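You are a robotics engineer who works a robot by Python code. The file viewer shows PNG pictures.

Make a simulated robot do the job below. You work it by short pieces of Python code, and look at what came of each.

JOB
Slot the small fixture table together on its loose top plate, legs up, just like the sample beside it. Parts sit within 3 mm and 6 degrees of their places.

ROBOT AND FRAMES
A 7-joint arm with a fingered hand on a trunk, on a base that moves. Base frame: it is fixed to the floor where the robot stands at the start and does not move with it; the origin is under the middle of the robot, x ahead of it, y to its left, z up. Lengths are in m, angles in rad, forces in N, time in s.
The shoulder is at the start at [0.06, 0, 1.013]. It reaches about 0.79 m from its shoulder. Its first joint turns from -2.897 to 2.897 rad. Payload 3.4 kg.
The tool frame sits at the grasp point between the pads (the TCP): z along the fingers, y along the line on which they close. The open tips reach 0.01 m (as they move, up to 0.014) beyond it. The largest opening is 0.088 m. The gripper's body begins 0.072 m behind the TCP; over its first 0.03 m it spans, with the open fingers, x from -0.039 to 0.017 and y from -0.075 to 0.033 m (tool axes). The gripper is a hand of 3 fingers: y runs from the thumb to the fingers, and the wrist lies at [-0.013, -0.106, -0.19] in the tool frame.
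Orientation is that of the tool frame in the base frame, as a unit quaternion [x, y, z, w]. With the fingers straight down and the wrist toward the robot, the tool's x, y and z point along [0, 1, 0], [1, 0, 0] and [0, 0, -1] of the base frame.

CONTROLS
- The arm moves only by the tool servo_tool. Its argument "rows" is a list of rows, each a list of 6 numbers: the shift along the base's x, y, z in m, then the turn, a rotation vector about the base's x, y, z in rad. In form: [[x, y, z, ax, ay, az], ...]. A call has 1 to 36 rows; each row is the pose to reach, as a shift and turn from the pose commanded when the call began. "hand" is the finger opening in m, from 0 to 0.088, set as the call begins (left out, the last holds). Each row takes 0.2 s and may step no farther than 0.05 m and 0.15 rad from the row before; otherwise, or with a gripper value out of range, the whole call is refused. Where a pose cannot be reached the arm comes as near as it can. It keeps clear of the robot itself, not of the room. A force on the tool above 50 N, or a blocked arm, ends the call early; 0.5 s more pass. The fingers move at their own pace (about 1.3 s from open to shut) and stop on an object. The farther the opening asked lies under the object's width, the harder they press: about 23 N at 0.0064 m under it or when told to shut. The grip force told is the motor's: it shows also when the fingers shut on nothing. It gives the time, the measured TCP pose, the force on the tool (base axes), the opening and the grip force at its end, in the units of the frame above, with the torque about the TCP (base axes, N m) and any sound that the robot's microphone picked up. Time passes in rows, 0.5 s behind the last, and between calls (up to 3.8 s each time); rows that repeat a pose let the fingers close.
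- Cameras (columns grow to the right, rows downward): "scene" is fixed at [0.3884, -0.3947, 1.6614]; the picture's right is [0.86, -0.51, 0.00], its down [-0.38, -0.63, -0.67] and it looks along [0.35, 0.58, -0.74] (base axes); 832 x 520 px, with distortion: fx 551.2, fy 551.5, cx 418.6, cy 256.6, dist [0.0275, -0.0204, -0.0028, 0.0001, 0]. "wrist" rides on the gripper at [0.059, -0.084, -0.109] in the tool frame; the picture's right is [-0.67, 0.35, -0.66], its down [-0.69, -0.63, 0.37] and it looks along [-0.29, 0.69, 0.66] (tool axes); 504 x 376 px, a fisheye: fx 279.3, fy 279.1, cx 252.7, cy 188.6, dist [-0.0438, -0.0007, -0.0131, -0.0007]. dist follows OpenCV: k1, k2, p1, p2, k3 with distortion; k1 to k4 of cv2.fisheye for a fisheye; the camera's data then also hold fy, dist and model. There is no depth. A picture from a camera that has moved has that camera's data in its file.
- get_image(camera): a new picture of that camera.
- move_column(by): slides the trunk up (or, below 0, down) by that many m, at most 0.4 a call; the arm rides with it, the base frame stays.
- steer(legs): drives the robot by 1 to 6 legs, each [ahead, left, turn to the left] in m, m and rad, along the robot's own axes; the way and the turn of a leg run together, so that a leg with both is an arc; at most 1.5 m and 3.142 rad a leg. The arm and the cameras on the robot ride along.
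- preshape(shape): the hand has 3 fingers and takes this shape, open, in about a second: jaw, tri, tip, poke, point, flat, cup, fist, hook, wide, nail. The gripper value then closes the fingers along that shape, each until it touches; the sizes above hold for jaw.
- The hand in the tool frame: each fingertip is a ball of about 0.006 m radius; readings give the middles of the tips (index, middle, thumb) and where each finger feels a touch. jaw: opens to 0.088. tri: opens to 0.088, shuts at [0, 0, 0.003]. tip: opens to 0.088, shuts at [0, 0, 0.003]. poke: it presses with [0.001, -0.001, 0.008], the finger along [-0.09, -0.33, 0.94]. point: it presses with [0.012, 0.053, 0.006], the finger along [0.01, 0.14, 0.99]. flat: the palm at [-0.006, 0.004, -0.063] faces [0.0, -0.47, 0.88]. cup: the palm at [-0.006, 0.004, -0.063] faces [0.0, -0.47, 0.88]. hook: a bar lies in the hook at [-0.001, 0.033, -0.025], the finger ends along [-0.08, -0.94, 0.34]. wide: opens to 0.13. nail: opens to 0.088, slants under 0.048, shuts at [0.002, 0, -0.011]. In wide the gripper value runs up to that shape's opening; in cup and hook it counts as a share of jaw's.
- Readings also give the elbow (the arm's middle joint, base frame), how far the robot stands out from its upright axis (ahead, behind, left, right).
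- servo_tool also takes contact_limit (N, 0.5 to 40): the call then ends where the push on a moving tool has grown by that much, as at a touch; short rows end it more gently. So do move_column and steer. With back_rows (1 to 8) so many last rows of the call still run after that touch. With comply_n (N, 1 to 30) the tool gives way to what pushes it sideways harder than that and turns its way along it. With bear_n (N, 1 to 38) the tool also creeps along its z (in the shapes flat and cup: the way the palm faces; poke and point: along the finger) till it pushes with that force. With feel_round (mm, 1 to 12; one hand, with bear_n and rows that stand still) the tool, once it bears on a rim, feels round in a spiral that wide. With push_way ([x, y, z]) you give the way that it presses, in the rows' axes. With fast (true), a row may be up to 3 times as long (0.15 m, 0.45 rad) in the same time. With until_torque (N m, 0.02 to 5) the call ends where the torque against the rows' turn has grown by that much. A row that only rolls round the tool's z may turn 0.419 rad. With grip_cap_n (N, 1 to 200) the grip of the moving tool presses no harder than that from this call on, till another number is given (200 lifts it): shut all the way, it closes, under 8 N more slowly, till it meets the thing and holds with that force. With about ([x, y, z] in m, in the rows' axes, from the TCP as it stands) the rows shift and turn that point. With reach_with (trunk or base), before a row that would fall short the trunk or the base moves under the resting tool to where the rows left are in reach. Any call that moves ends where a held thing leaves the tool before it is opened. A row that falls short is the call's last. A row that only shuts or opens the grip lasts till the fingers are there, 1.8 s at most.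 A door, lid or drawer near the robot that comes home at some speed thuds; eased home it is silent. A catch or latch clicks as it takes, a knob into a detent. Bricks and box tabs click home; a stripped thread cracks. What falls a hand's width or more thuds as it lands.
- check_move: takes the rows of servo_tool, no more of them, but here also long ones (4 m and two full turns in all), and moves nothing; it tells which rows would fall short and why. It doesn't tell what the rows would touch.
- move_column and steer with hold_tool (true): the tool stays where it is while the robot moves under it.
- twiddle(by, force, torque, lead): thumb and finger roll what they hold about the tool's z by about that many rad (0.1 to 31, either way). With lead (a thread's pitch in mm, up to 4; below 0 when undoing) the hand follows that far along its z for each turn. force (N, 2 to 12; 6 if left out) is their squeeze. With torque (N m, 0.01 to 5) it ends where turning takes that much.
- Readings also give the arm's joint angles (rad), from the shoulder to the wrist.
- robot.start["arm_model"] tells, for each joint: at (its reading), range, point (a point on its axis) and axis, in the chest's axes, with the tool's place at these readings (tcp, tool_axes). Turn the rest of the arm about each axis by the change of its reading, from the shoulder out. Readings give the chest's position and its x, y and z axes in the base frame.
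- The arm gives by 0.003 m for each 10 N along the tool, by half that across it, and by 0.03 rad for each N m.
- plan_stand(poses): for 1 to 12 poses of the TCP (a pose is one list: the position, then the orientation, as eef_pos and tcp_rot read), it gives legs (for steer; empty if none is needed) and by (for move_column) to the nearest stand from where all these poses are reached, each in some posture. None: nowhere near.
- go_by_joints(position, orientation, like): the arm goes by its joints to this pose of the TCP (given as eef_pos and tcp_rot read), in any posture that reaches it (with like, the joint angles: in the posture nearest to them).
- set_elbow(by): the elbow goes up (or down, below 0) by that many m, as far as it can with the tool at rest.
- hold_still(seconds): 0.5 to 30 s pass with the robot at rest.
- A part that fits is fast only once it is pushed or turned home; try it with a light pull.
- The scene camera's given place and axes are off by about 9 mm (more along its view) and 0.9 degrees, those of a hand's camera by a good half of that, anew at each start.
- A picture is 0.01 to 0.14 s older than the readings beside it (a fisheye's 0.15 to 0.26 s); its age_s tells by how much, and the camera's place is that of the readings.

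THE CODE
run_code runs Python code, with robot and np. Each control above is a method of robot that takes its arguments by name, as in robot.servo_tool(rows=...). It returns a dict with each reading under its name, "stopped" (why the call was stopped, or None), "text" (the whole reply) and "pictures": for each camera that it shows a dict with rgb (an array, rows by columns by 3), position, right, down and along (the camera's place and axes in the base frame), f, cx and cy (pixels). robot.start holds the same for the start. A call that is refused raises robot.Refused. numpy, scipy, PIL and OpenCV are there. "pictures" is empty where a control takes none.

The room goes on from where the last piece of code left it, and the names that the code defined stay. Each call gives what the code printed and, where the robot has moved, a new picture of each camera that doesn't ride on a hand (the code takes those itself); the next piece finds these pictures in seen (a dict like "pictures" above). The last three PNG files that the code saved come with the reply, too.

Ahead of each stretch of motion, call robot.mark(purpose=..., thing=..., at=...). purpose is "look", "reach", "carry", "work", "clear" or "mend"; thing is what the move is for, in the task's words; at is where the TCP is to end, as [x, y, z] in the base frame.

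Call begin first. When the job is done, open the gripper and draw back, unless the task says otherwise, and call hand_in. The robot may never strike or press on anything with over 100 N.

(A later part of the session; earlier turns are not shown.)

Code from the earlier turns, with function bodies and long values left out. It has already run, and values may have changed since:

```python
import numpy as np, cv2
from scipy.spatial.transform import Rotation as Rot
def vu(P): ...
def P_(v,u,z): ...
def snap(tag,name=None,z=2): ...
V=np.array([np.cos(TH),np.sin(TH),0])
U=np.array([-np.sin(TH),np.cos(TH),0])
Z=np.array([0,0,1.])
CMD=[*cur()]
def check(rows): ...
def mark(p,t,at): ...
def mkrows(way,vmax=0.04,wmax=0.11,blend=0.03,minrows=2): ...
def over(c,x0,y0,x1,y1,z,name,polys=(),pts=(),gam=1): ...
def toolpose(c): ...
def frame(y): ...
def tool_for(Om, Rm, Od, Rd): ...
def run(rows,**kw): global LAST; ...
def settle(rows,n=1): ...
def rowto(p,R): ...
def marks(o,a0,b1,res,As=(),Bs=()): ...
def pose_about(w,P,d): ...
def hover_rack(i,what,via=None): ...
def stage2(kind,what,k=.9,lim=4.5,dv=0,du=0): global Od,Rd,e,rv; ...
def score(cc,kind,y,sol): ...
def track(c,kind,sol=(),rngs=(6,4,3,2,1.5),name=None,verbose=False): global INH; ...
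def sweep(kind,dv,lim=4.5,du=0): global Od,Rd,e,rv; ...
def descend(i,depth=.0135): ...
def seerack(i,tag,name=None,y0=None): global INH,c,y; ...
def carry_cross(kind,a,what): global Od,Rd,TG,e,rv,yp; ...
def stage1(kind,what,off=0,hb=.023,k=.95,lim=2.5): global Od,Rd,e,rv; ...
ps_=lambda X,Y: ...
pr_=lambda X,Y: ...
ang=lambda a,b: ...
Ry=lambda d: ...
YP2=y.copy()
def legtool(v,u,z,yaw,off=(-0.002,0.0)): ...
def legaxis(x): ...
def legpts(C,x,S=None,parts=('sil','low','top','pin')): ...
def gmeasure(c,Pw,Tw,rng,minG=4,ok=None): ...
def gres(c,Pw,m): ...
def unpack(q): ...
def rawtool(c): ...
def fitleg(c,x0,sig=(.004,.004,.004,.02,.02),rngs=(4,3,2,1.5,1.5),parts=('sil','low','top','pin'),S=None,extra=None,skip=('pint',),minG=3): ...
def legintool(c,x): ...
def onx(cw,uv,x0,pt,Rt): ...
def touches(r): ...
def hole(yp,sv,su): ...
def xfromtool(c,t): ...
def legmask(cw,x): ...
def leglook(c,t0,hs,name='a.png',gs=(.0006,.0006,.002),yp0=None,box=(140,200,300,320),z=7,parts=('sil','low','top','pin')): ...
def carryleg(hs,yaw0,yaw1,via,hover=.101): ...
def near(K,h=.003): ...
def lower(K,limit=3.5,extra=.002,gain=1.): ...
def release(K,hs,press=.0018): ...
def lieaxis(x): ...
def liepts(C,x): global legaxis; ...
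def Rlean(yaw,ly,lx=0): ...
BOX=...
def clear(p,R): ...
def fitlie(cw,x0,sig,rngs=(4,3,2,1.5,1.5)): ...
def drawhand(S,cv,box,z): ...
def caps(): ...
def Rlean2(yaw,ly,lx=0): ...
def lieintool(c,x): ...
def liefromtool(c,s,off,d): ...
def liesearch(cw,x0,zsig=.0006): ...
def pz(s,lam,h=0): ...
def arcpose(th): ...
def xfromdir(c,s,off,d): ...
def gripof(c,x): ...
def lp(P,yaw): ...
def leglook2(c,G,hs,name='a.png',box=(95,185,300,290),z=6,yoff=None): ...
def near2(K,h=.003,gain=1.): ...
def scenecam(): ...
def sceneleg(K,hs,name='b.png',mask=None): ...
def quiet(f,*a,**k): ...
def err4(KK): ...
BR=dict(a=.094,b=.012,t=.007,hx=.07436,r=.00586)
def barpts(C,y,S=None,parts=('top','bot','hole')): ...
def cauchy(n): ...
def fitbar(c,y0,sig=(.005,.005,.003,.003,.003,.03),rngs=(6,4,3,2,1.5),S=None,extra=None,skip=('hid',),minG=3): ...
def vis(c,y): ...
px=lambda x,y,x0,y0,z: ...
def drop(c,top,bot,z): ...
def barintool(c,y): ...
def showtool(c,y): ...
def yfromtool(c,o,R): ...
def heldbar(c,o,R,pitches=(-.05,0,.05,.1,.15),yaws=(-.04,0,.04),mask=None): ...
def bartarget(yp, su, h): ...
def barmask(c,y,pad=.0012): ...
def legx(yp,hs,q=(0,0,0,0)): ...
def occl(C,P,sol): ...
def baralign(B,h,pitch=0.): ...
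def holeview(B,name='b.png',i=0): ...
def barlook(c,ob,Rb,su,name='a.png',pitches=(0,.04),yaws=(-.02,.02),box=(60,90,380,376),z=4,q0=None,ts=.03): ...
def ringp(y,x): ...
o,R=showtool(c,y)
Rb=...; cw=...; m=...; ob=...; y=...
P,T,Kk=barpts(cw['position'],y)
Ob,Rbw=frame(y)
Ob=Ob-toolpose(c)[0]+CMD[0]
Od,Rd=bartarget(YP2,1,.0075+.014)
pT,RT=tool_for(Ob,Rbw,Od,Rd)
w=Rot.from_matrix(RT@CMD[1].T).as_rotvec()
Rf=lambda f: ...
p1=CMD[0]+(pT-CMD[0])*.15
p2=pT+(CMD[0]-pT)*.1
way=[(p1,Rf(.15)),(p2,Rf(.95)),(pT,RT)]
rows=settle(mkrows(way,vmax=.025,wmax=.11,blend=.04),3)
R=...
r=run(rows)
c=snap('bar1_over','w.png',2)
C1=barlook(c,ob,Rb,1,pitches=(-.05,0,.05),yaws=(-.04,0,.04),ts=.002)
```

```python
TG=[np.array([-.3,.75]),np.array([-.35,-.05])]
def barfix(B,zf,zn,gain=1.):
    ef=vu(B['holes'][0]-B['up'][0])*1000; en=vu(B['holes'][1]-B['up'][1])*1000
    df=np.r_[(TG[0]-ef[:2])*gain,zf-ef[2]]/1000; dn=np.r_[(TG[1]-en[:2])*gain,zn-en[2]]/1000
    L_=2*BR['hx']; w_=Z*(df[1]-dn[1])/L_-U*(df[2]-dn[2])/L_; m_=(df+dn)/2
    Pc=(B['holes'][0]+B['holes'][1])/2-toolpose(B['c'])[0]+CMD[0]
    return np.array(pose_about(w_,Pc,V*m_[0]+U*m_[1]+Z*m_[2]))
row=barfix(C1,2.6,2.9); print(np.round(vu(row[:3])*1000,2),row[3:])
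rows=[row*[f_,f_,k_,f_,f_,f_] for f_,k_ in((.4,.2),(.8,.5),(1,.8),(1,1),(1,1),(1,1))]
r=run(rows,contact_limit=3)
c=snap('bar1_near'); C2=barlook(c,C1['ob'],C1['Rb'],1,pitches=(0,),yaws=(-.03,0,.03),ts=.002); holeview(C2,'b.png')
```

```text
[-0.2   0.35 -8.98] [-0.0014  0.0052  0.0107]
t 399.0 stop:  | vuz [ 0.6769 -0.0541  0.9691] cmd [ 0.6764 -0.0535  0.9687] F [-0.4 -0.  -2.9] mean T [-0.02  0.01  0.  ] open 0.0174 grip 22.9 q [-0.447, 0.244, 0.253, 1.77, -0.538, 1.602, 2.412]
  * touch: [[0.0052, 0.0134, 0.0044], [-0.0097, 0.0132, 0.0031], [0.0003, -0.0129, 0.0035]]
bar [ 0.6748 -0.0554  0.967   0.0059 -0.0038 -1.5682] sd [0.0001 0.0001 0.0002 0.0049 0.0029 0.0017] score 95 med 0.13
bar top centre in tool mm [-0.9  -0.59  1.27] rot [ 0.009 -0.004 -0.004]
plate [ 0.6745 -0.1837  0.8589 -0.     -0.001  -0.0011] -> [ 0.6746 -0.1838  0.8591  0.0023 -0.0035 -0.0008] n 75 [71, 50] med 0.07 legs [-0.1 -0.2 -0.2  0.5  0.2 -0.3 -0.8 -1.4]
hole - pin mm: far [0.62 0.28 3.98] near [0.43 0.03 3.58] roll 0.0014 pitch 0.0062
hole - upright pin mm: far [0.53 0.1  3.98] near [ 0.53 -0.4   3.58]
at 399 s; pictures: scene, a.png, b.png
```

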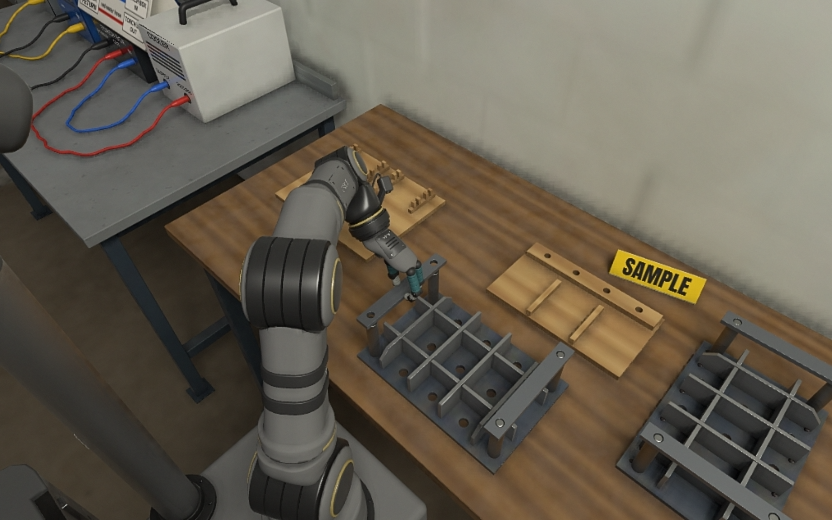

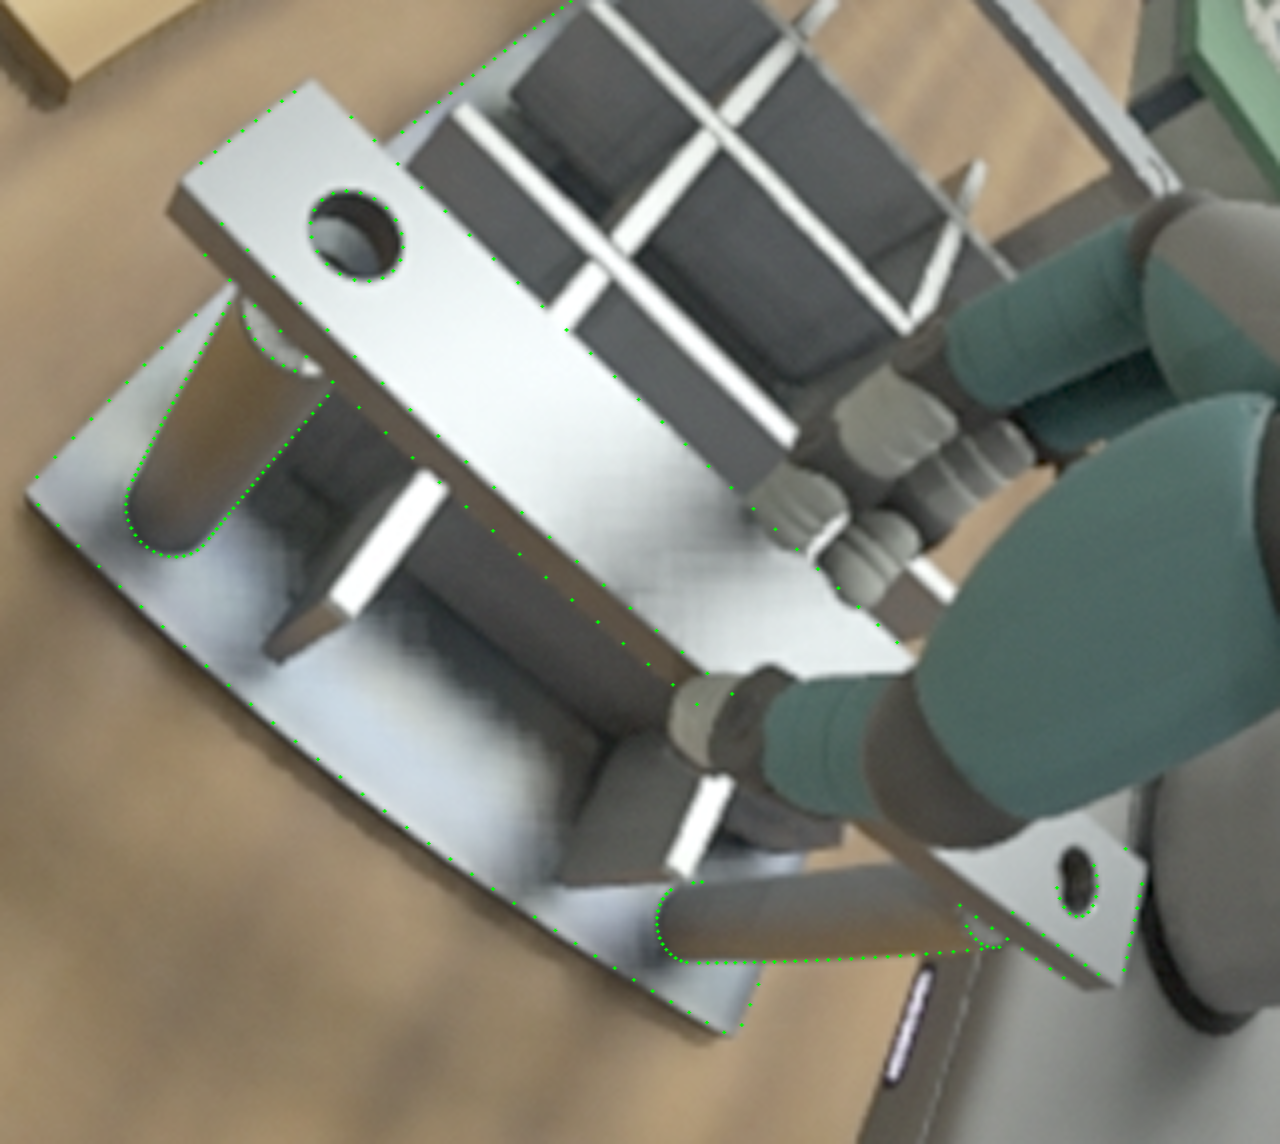

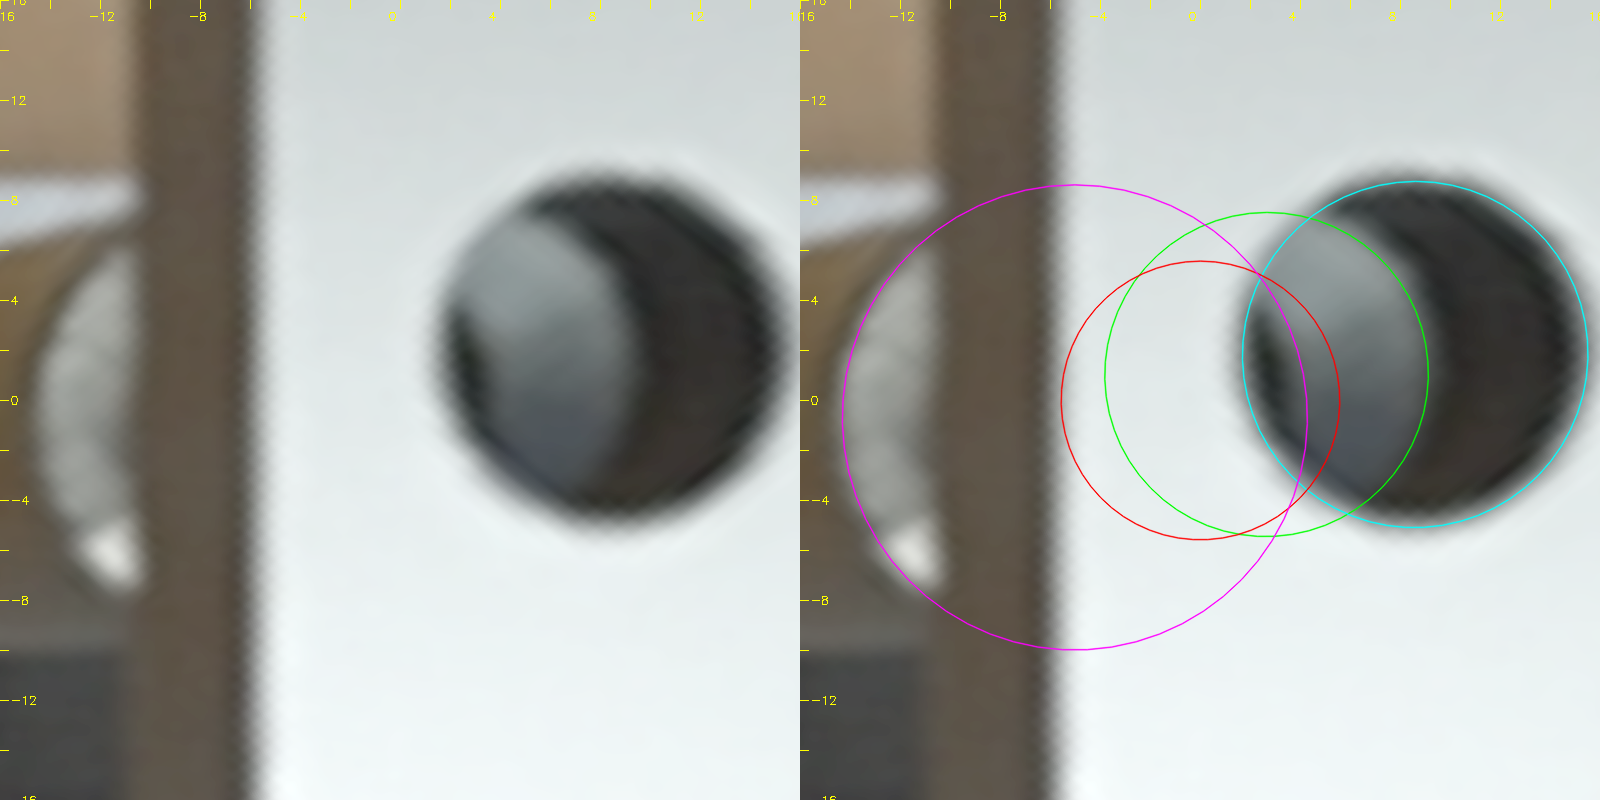

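```python
row=barfix(C2,1.9,2.0); print(np.round(vu(row[:3])*1000,2),row[3:])
r=run([row*.55,row,row,row],contact_limit=3)
c=snap('bar1_near2'); C3=barlook(c,C2['ob'],C2['Rb'],1,pitches=(0,),yaws=(-.03,0,.03),ts=.002); holeview(C3,'b.png')
```

```text
[-0.83  0.5  -1.83] [-0.0009  0.0032  0.002 ]
t 400.0 stop:  | vuz [ 0.6748 -0.0537  0.9679] cmd [ 0.6756 -0.053   0.9669] F [ 0.1  0.2 -2.6] mean T [-0.01  0.01 -0.01] open 0.0174 grip 22.8 q [-0.449, 0.244, 0.255, 1.775, -0.536, 1.602, 2.407]
  * touch: [[0.0043, 0.0132, 0.005], [-0.0093, 0.0129, 0.0027], [0.0003, -0.0128, 0.0025]]
bar [ 0.6734 -0.0531  0.9656 -0.0015  0.0019 -1.5613] sd [0.0001 0.0001 0.0002 0.0049 0.0028 0.0018] score 96 med 0.14
bar top centre in tool mm [-0.89 -0.55  1.31] rot [ 0.0087 -0.0036 -0.004 ]
plate [ 0.6748 -0.1814  0.8591 -0.     -0.001  -0.0025] -> [ 0.6748 -0.1815  0.8592  0.0026 -0.0052 -0.0016] n 76 [62, 52] med 0.08 legs [-0.  -0.2 -0.8  0.2  0.  -0.3 -0.4 -1.2]
hole - pin mm: far [-1.05  0.95  1.65] near [-1.15 -0.51  2.74] roll 0.0003 pitch -0.0021
hole - upright pin mm: far [-1.15  0.75  1.65] near [-1.15 -0.9   2.74]
at 400 s; pictures: scene, a.png, b.png
```

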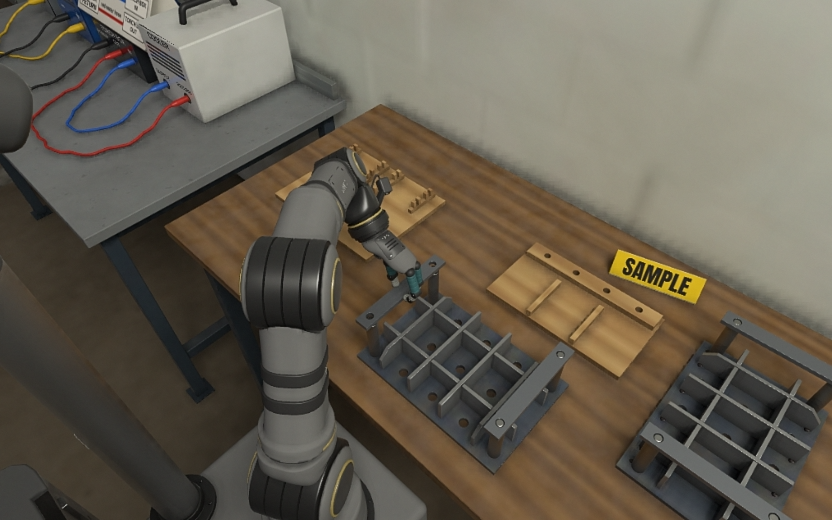

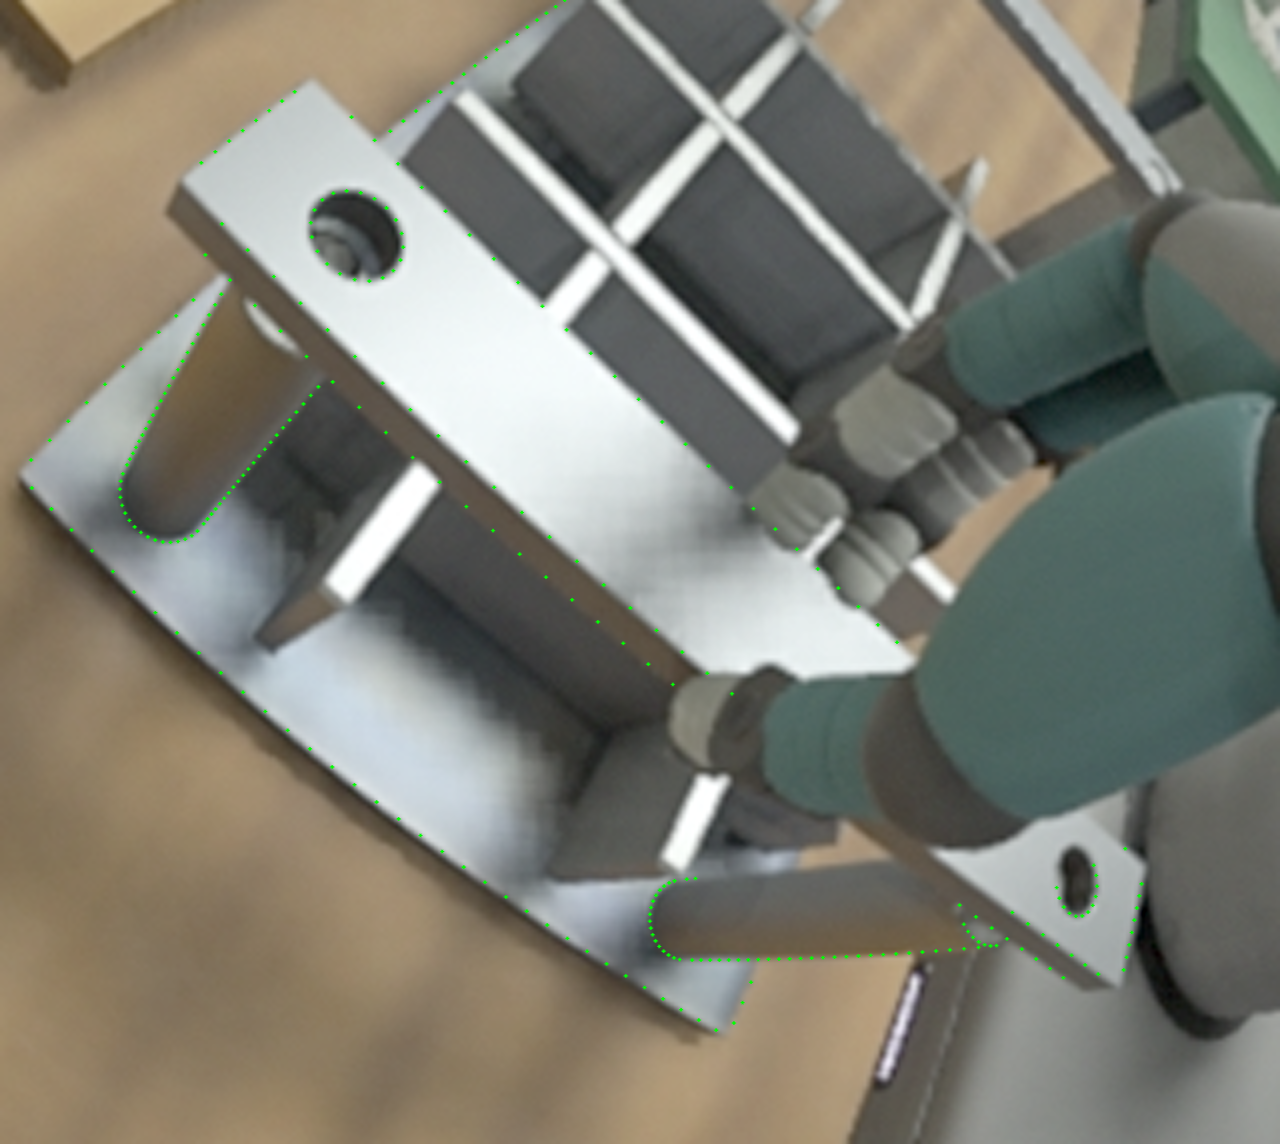

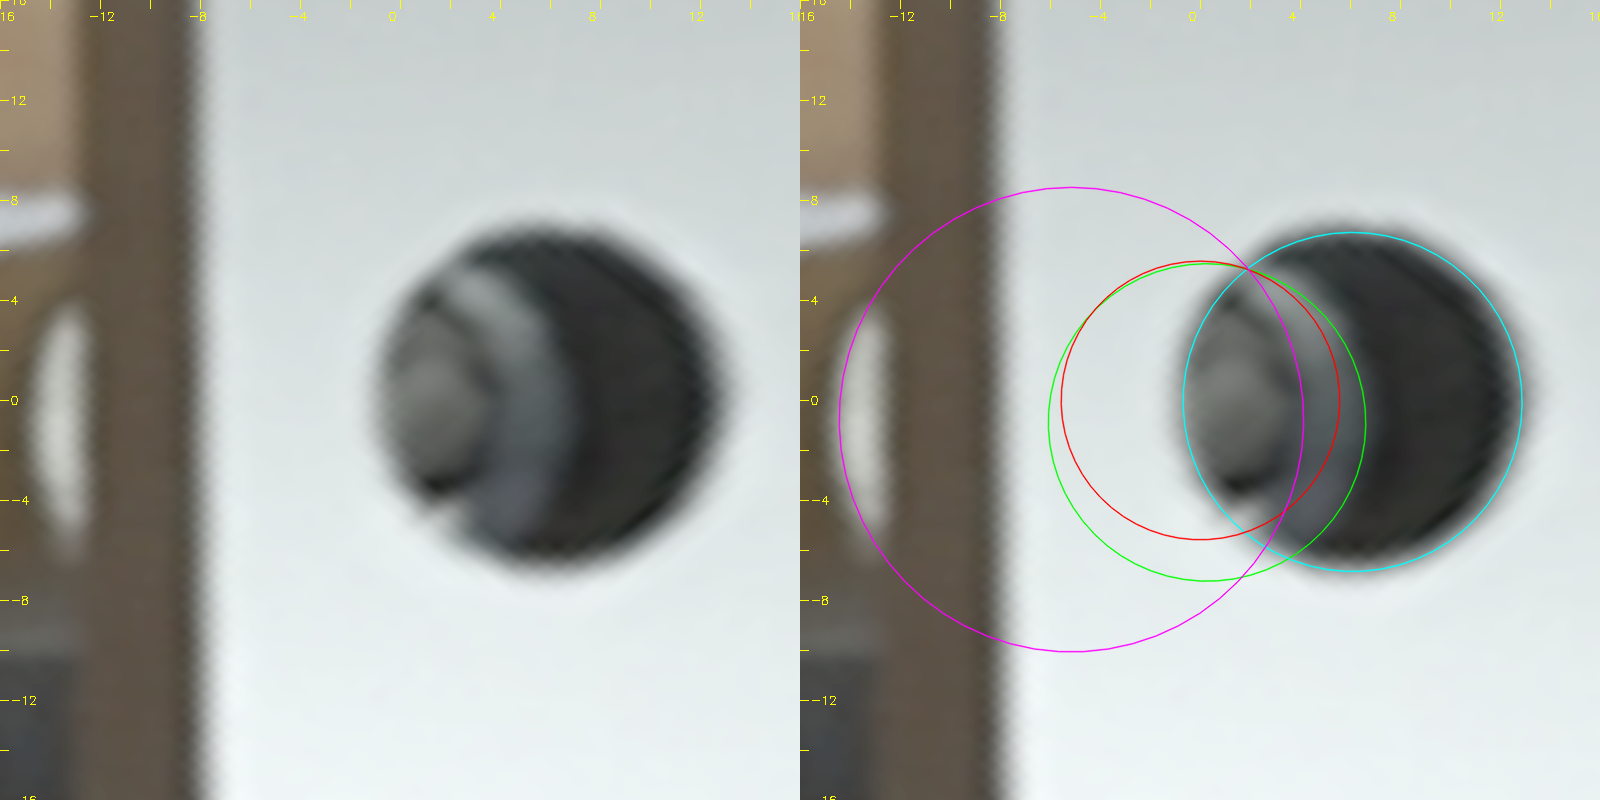

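```python
TG=[np.array([-.2,.9]),np.array([-.2,-.05])]
row=barfix(C3,1.65,2.3,gain=.75); print(np.round(vu(row[:3])*1000,2),row[3:])
r=run([row*.6,row,row],contact_limit=3)
c=snap('bar1_near3'); C4=barlook(c,C3['ob'],C3['Rb'],1,pitches=(0,),yaws=(-.03,0,.03),ts=.002); holeview(C4,'b.png')
```

```text
[ 0.68  0.37 -0.22] [ 0.0008 -0.0028 -0.0035]
t 400.8 stop:  | vuz [ 0.676  -0.0525  0.9668] cmd [ 0.6763 -0.0526  0.9666] F [ 0.1  0.1 -2.6]  T [-0.03  0.01 -0.02] open 0.0174 grip 22.7 q [-0.449, 0.248, 0.255, 1.772, -0.536, 1.602, 2.407]
  * touch: [[0.0045, 0.0126, 0.004], [-0.0092, 0.0129, 0.0023], [0.0004, -0.0124, 0.0036]]
bar [ 0.6741 -0.0533  0.9654 -0.0017  0.0011 -1.5634] sd [0.0001 0.0001 0.0002 0.0049 0.0028 0.0017] score 95 med 0.14
bar top centre in tool mm [-0.89 -0.53  1.34] rot [ 0.0078 -0.0044 -0.0036]
plate [ 0.6755 -0.1819  0.8591 -0.     -0.001  -0.0022] -> [ 0.6755 -0.1821  0.8592  0.0018 -0.0036 -0.0015] n 77 [61, 50] med 0.07 legs [-0.  -0.2 -0.4  0.2  0.1 -0.3 -0.4 -1. ]
hole - pin mm: far [-1.22  1.13  1.74] near [-1.34 -0.02  2.54] roll -0.0004 pitch -0.0018
hole - upright pin mm: far [-1.3   0.92  1.74] near [-1.3  -0.41  2.54]
at 401 s; pictures: scene, a.png, b.png
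```

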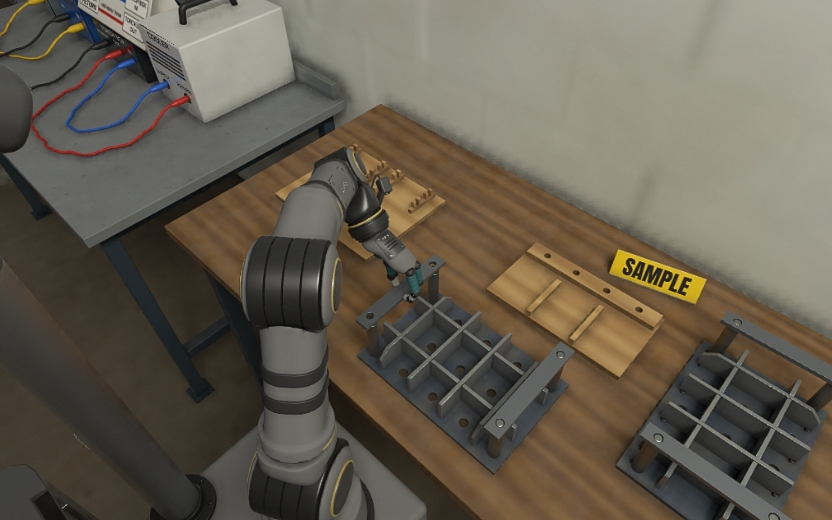

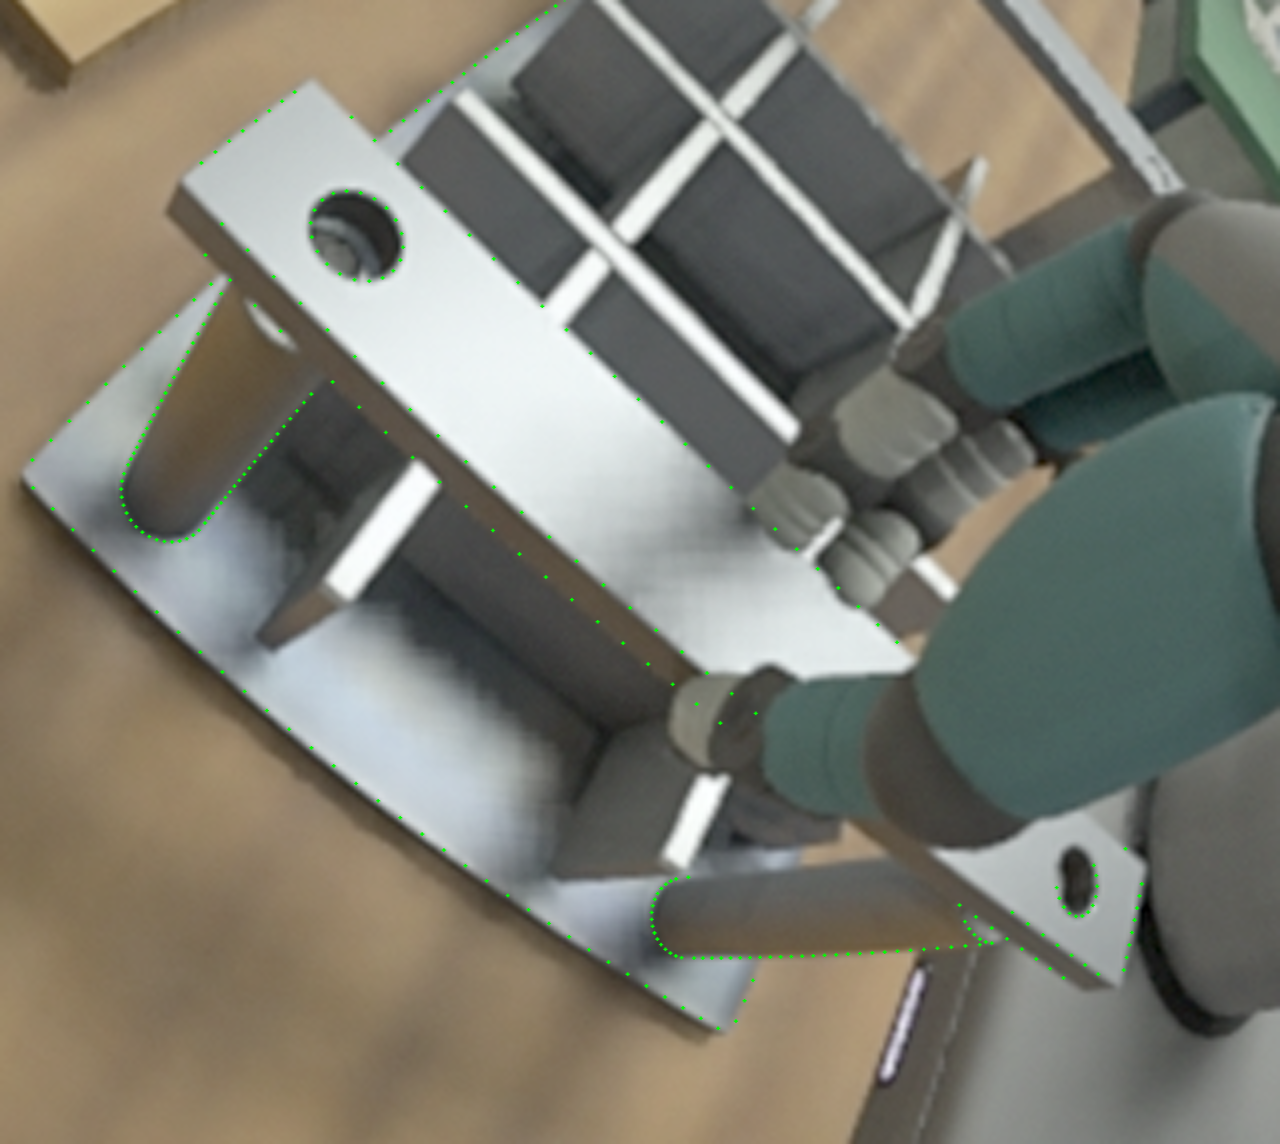

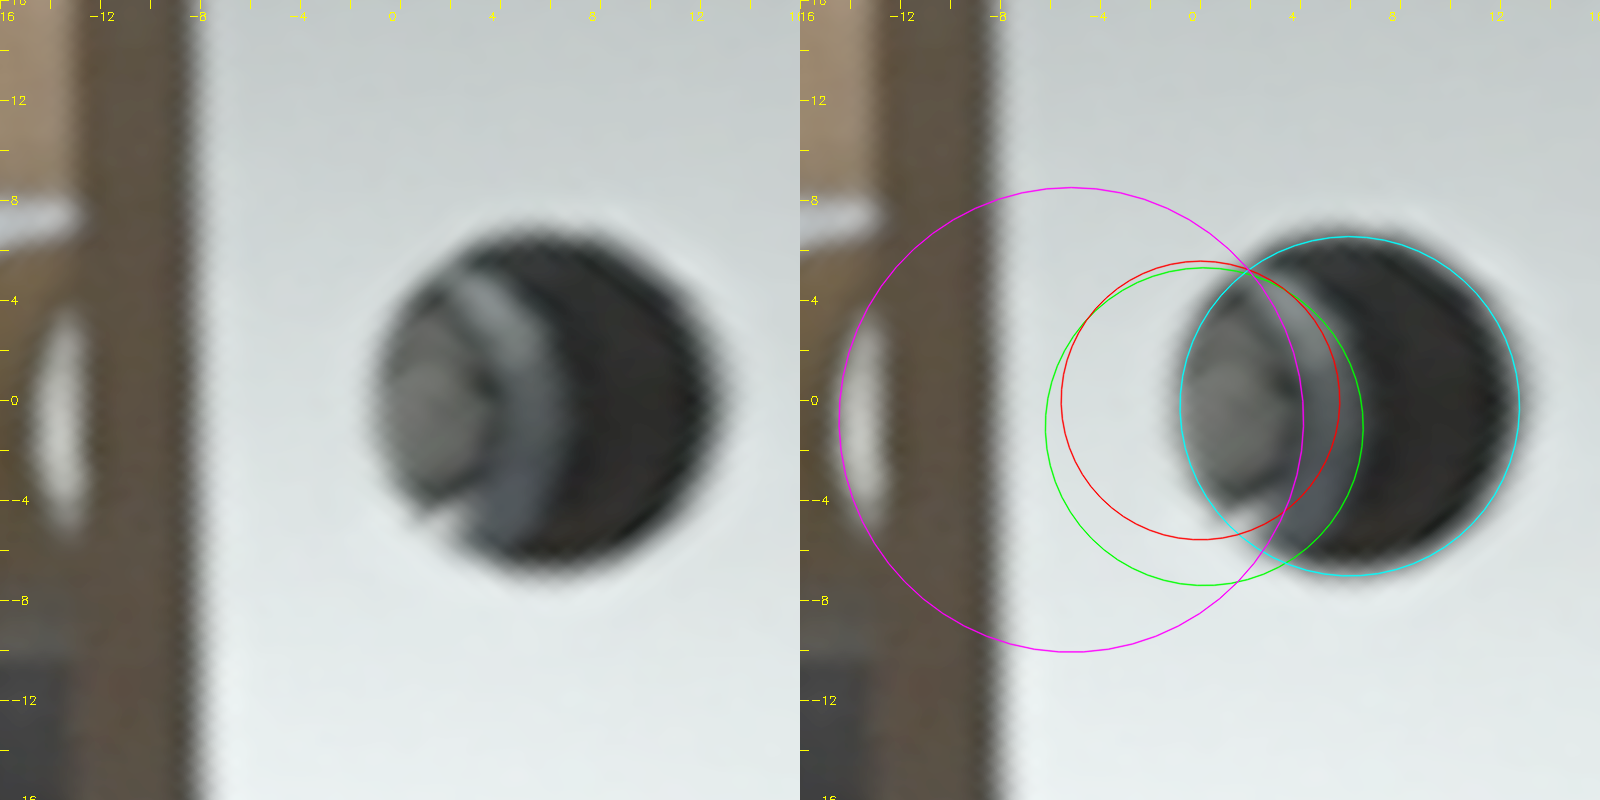

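```python
row=barfix(C4,1.7,2.3,gain=.75); print(np.round(vu(row[:3])*1000,2),row[3:])
r=run([row*.6,row,row],contact_limit=3)
c=snap('bar1_near4'); C5=barlook(c,C4['ob'],C4['Rb'],1,None,pitches=(0,),yaws=(-.03,0,.03),ts=.002); holeview(C5,'b.png')
```

```text
[ 0.81  0.13 -0.14] [ 0.0003 -0.0013 -0.0019]
t 401.6 stop:  | vuz [ 0.6775 -0.0548  0.9669] cmd [ 0.6771 -0.0525  0.9665] F [ 0.9  0.2 -2.9]  T [0.01 0.02 0.01] open 0.0174 grip 23.2 q [-0.449, 0.255, 0.251, 1.763, -0.536, 1.609, 2.41]
  * touch: [[0.0051, 0.013, 0.0041], [-0.0095, 0.0129, 0.0029], [0.0001, -0.0131, 0.0028]]
bar [ 0.6753 -0.0537  0.9658 -0.0055 -0.0001 -1.5714] sd [0.0001 0.0001 0.0002 0.0048 0.0028 0.0017] score 94 med 0.13
bar top centre in tool mm [-0.87 -0.51  1.35] rot [ 0.0073 -0.0042 -0.0037]
plate [ 0.6749 -0.1827  0.8598 -0.     -0.001  -0.0055] -> [ 0.6749 -0.1828  0.8599  0.0013 -0.0034 -0.0054] n 77 [61, 47] med 0.07 legs [ 0.1 -0.3 -0.7  0.4 -0.  -0.2 -0.  -1. ]
hole - pin mm: far [-0.    1.09  1.42] near [0.01 0.51 2.43] roll -0.0036 pitch -0.0034
hole - upright pin mm: far [0.01 0.87 1.42] near [0.   0.17 2.43]
at 402 s; pictures: scene, b.png
```

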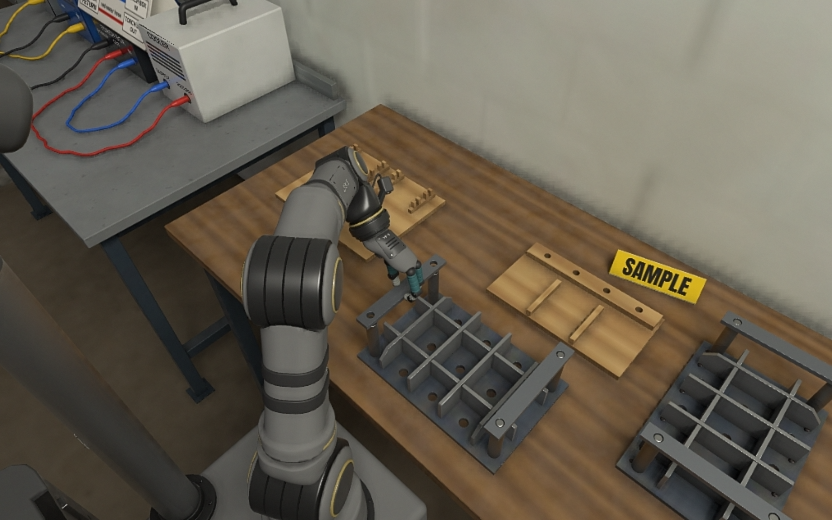

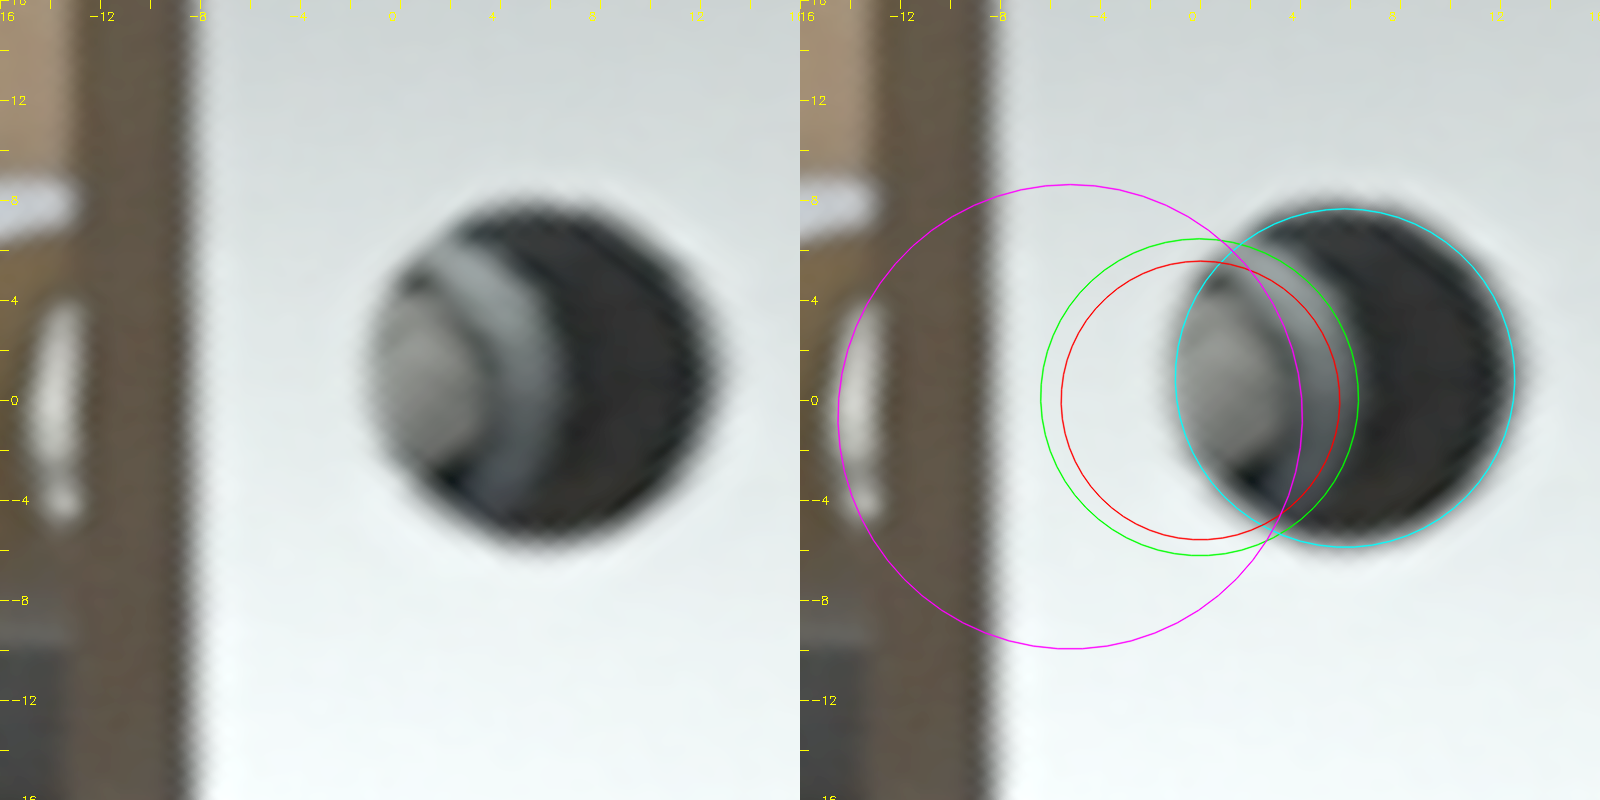

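```python
r=run([[*(-Z*z_-V*.0001),0,0,0] for z_ in(.001,.002,.0033,.0046,.0046)],contact_limit=2.8)
c=snap('bar1_in'); C6=barlook(c,C5['ob'],C5['Rb'],1,pitches=(-.03,0,.03),yaws=(-.04,0,.04),ts=.01); holeview(C6,'b.png')
```

```text
t 402.8 stop:  | vuz [ 0.6768 -0.0546  0.9633] cmd [ 0.677  -0.0525  0.9619] F [-1.2  0.  -2.7]  T [0.01 0.02 0.01] open 0.0174 grip 23.2 q [-0.45, 0.262, 0.251, 1.766, -0.538, 1.597, 2.417]
  * touch: [[0.0052, 0.0126, 0.0038], [-0.0088, 0.0136, 0.0031], [-0.0001, -0.0134, 0.0028]]
bar [ 0.6772 -0.0525  0.9608 -0.001   0.0006 -1.5684] sd [0.0001 0.0001 0.0002 0.0049 0.0029 0.0018] score 94 med 0.14
bar top centre in tool mm [-0.9  -0.53  1.34] rot [ 0.0083 -0.0029 -0.0046]
plate [ 0.6766 -0.1812  0.8575 -0.0001 -0.001   0.0001] -> [ 0.6766 -0.1817  0.857  -0.0019 -0.0005  0.0002] n 77 [60, 43] med 0.07 legs [ 0.1 -0.3 -4.  -1.4 -0.1 -0.2  0.8 -2.5]
hole - pin mm: far [0.91 0.84 0.1 ] near [0.63 0.51 0.32] roll -0.0002 pitch -0.001
hole - upright pin mm: far [0.6  0.42 0.1 ] near [0.59 0.09 0.32]
at 403 s; pictures: scene, a.png, b.png
```

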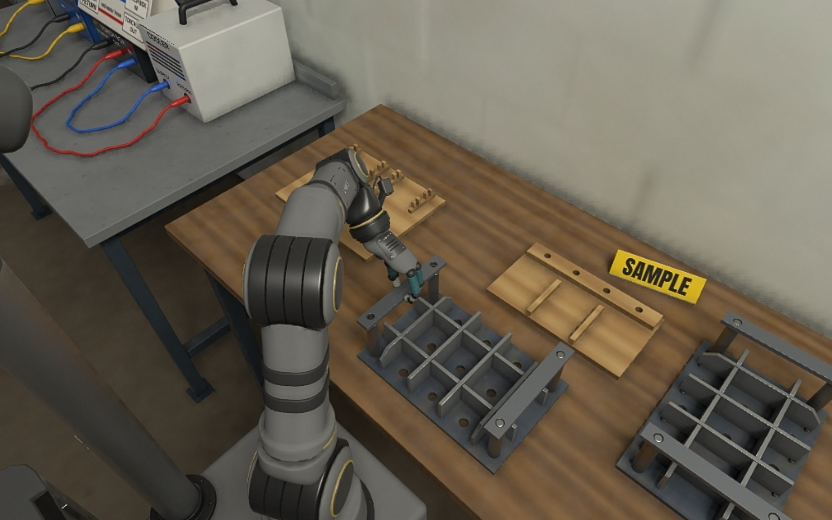

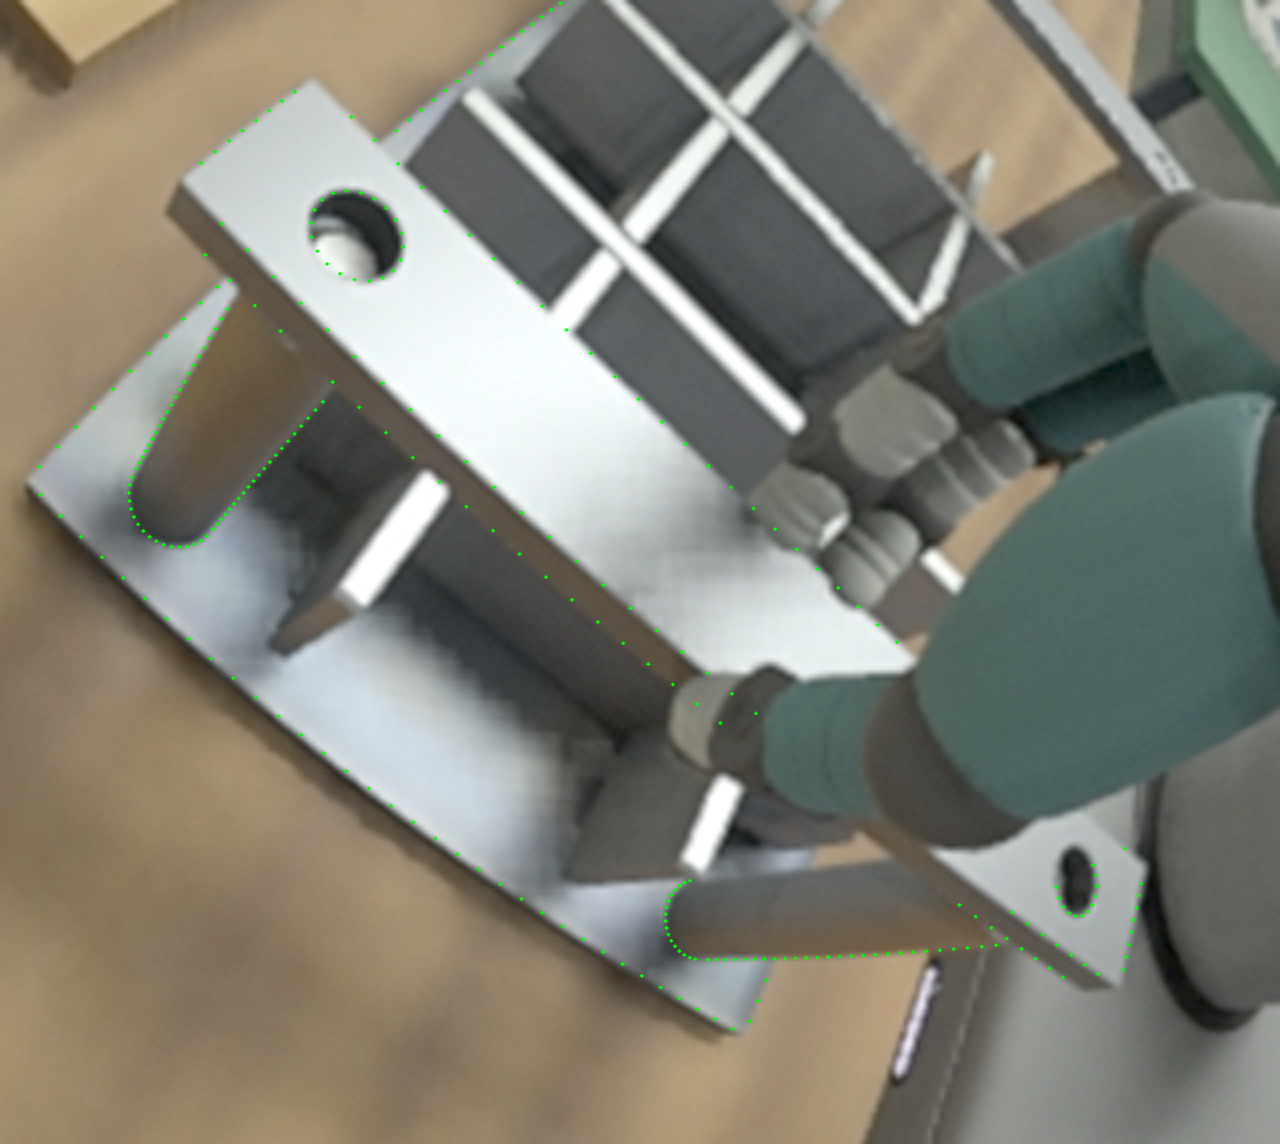

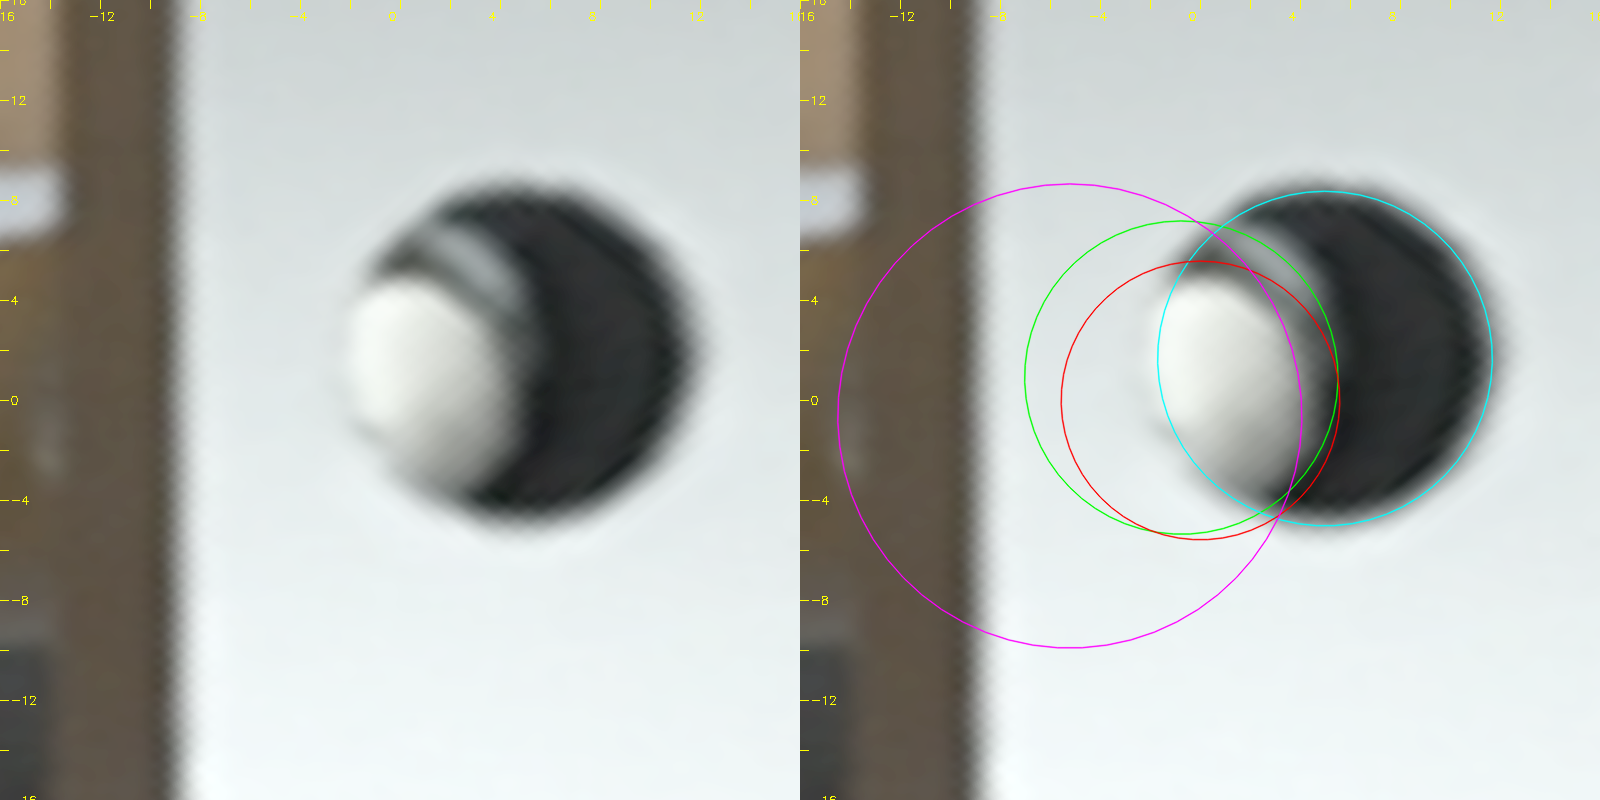

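```python
r=run([[*(-Z*z_-V*v_),0,0,0] for z_,v_ in((.0003,.0006),(.0012,.0007),(.0024,.0007),(.0036,.0007),(.0036,.0007))],contact_limit=2.8)
c=snap('bar1_in2'); C7=barlook(c,C6['ob'],C6['Rb'],1,pitches=(-.03,0,.03),yaws=(-.04,0,.04),ts=.01); holeview(C7,'b.png')
```

```text
t 404.0 stop:  | vuz [ 0.676  -0.0535  0.9587] cmd [ 0.6763 -0.0525  0.9583] F [ 0.2 -0.1 -2.8]  T [ 0.01 -0.   -0.02] open 0.0174 grip 23.3 q [-0.45, 0.264, 0.251, 1.778, -0.538, 1.588, 2.426]
  * touch: [[0.005, 0.0126, 0.0038], [-0.0091, 0.0125, 0.0034], [0.0005, -0.0124, 0.0026]]
bar [ 0.6744 -0.0523  0.9577  0.0134 -0.0167 -1.5724] sd [0.0001 0.0001 0.0002 0.005  0.0028 0.0019] score 91 med 0.13
bar top centre in tool mm [-0.85 -0.52  1.4 ] rot [ 0.0082  0.02   -0.0021]
plate [ 0.6748 -0.1811  0.8588 -0.     -0.001  -0.0009] -> [ 0.6748 -0.1814  0.859  -0.0016 -0.0007 -0.0008] n 78 [59, 40] med 0.08 legs [ 0.1 -0.3 -1.9  4.5 -0.1 -0.3 -1.5 -0.5]
hole - pin mm: far [-0.28  0.03 -3.55] near [-0.09  0.66 -6.29] roll -0.0021 pitch 0.0191
hole - upright pin mm: far [-0.35  0.19 -3.56] near [-0.33  0.3  -6.29]
at 404 s; pictures: scene, a.png, b.png
```

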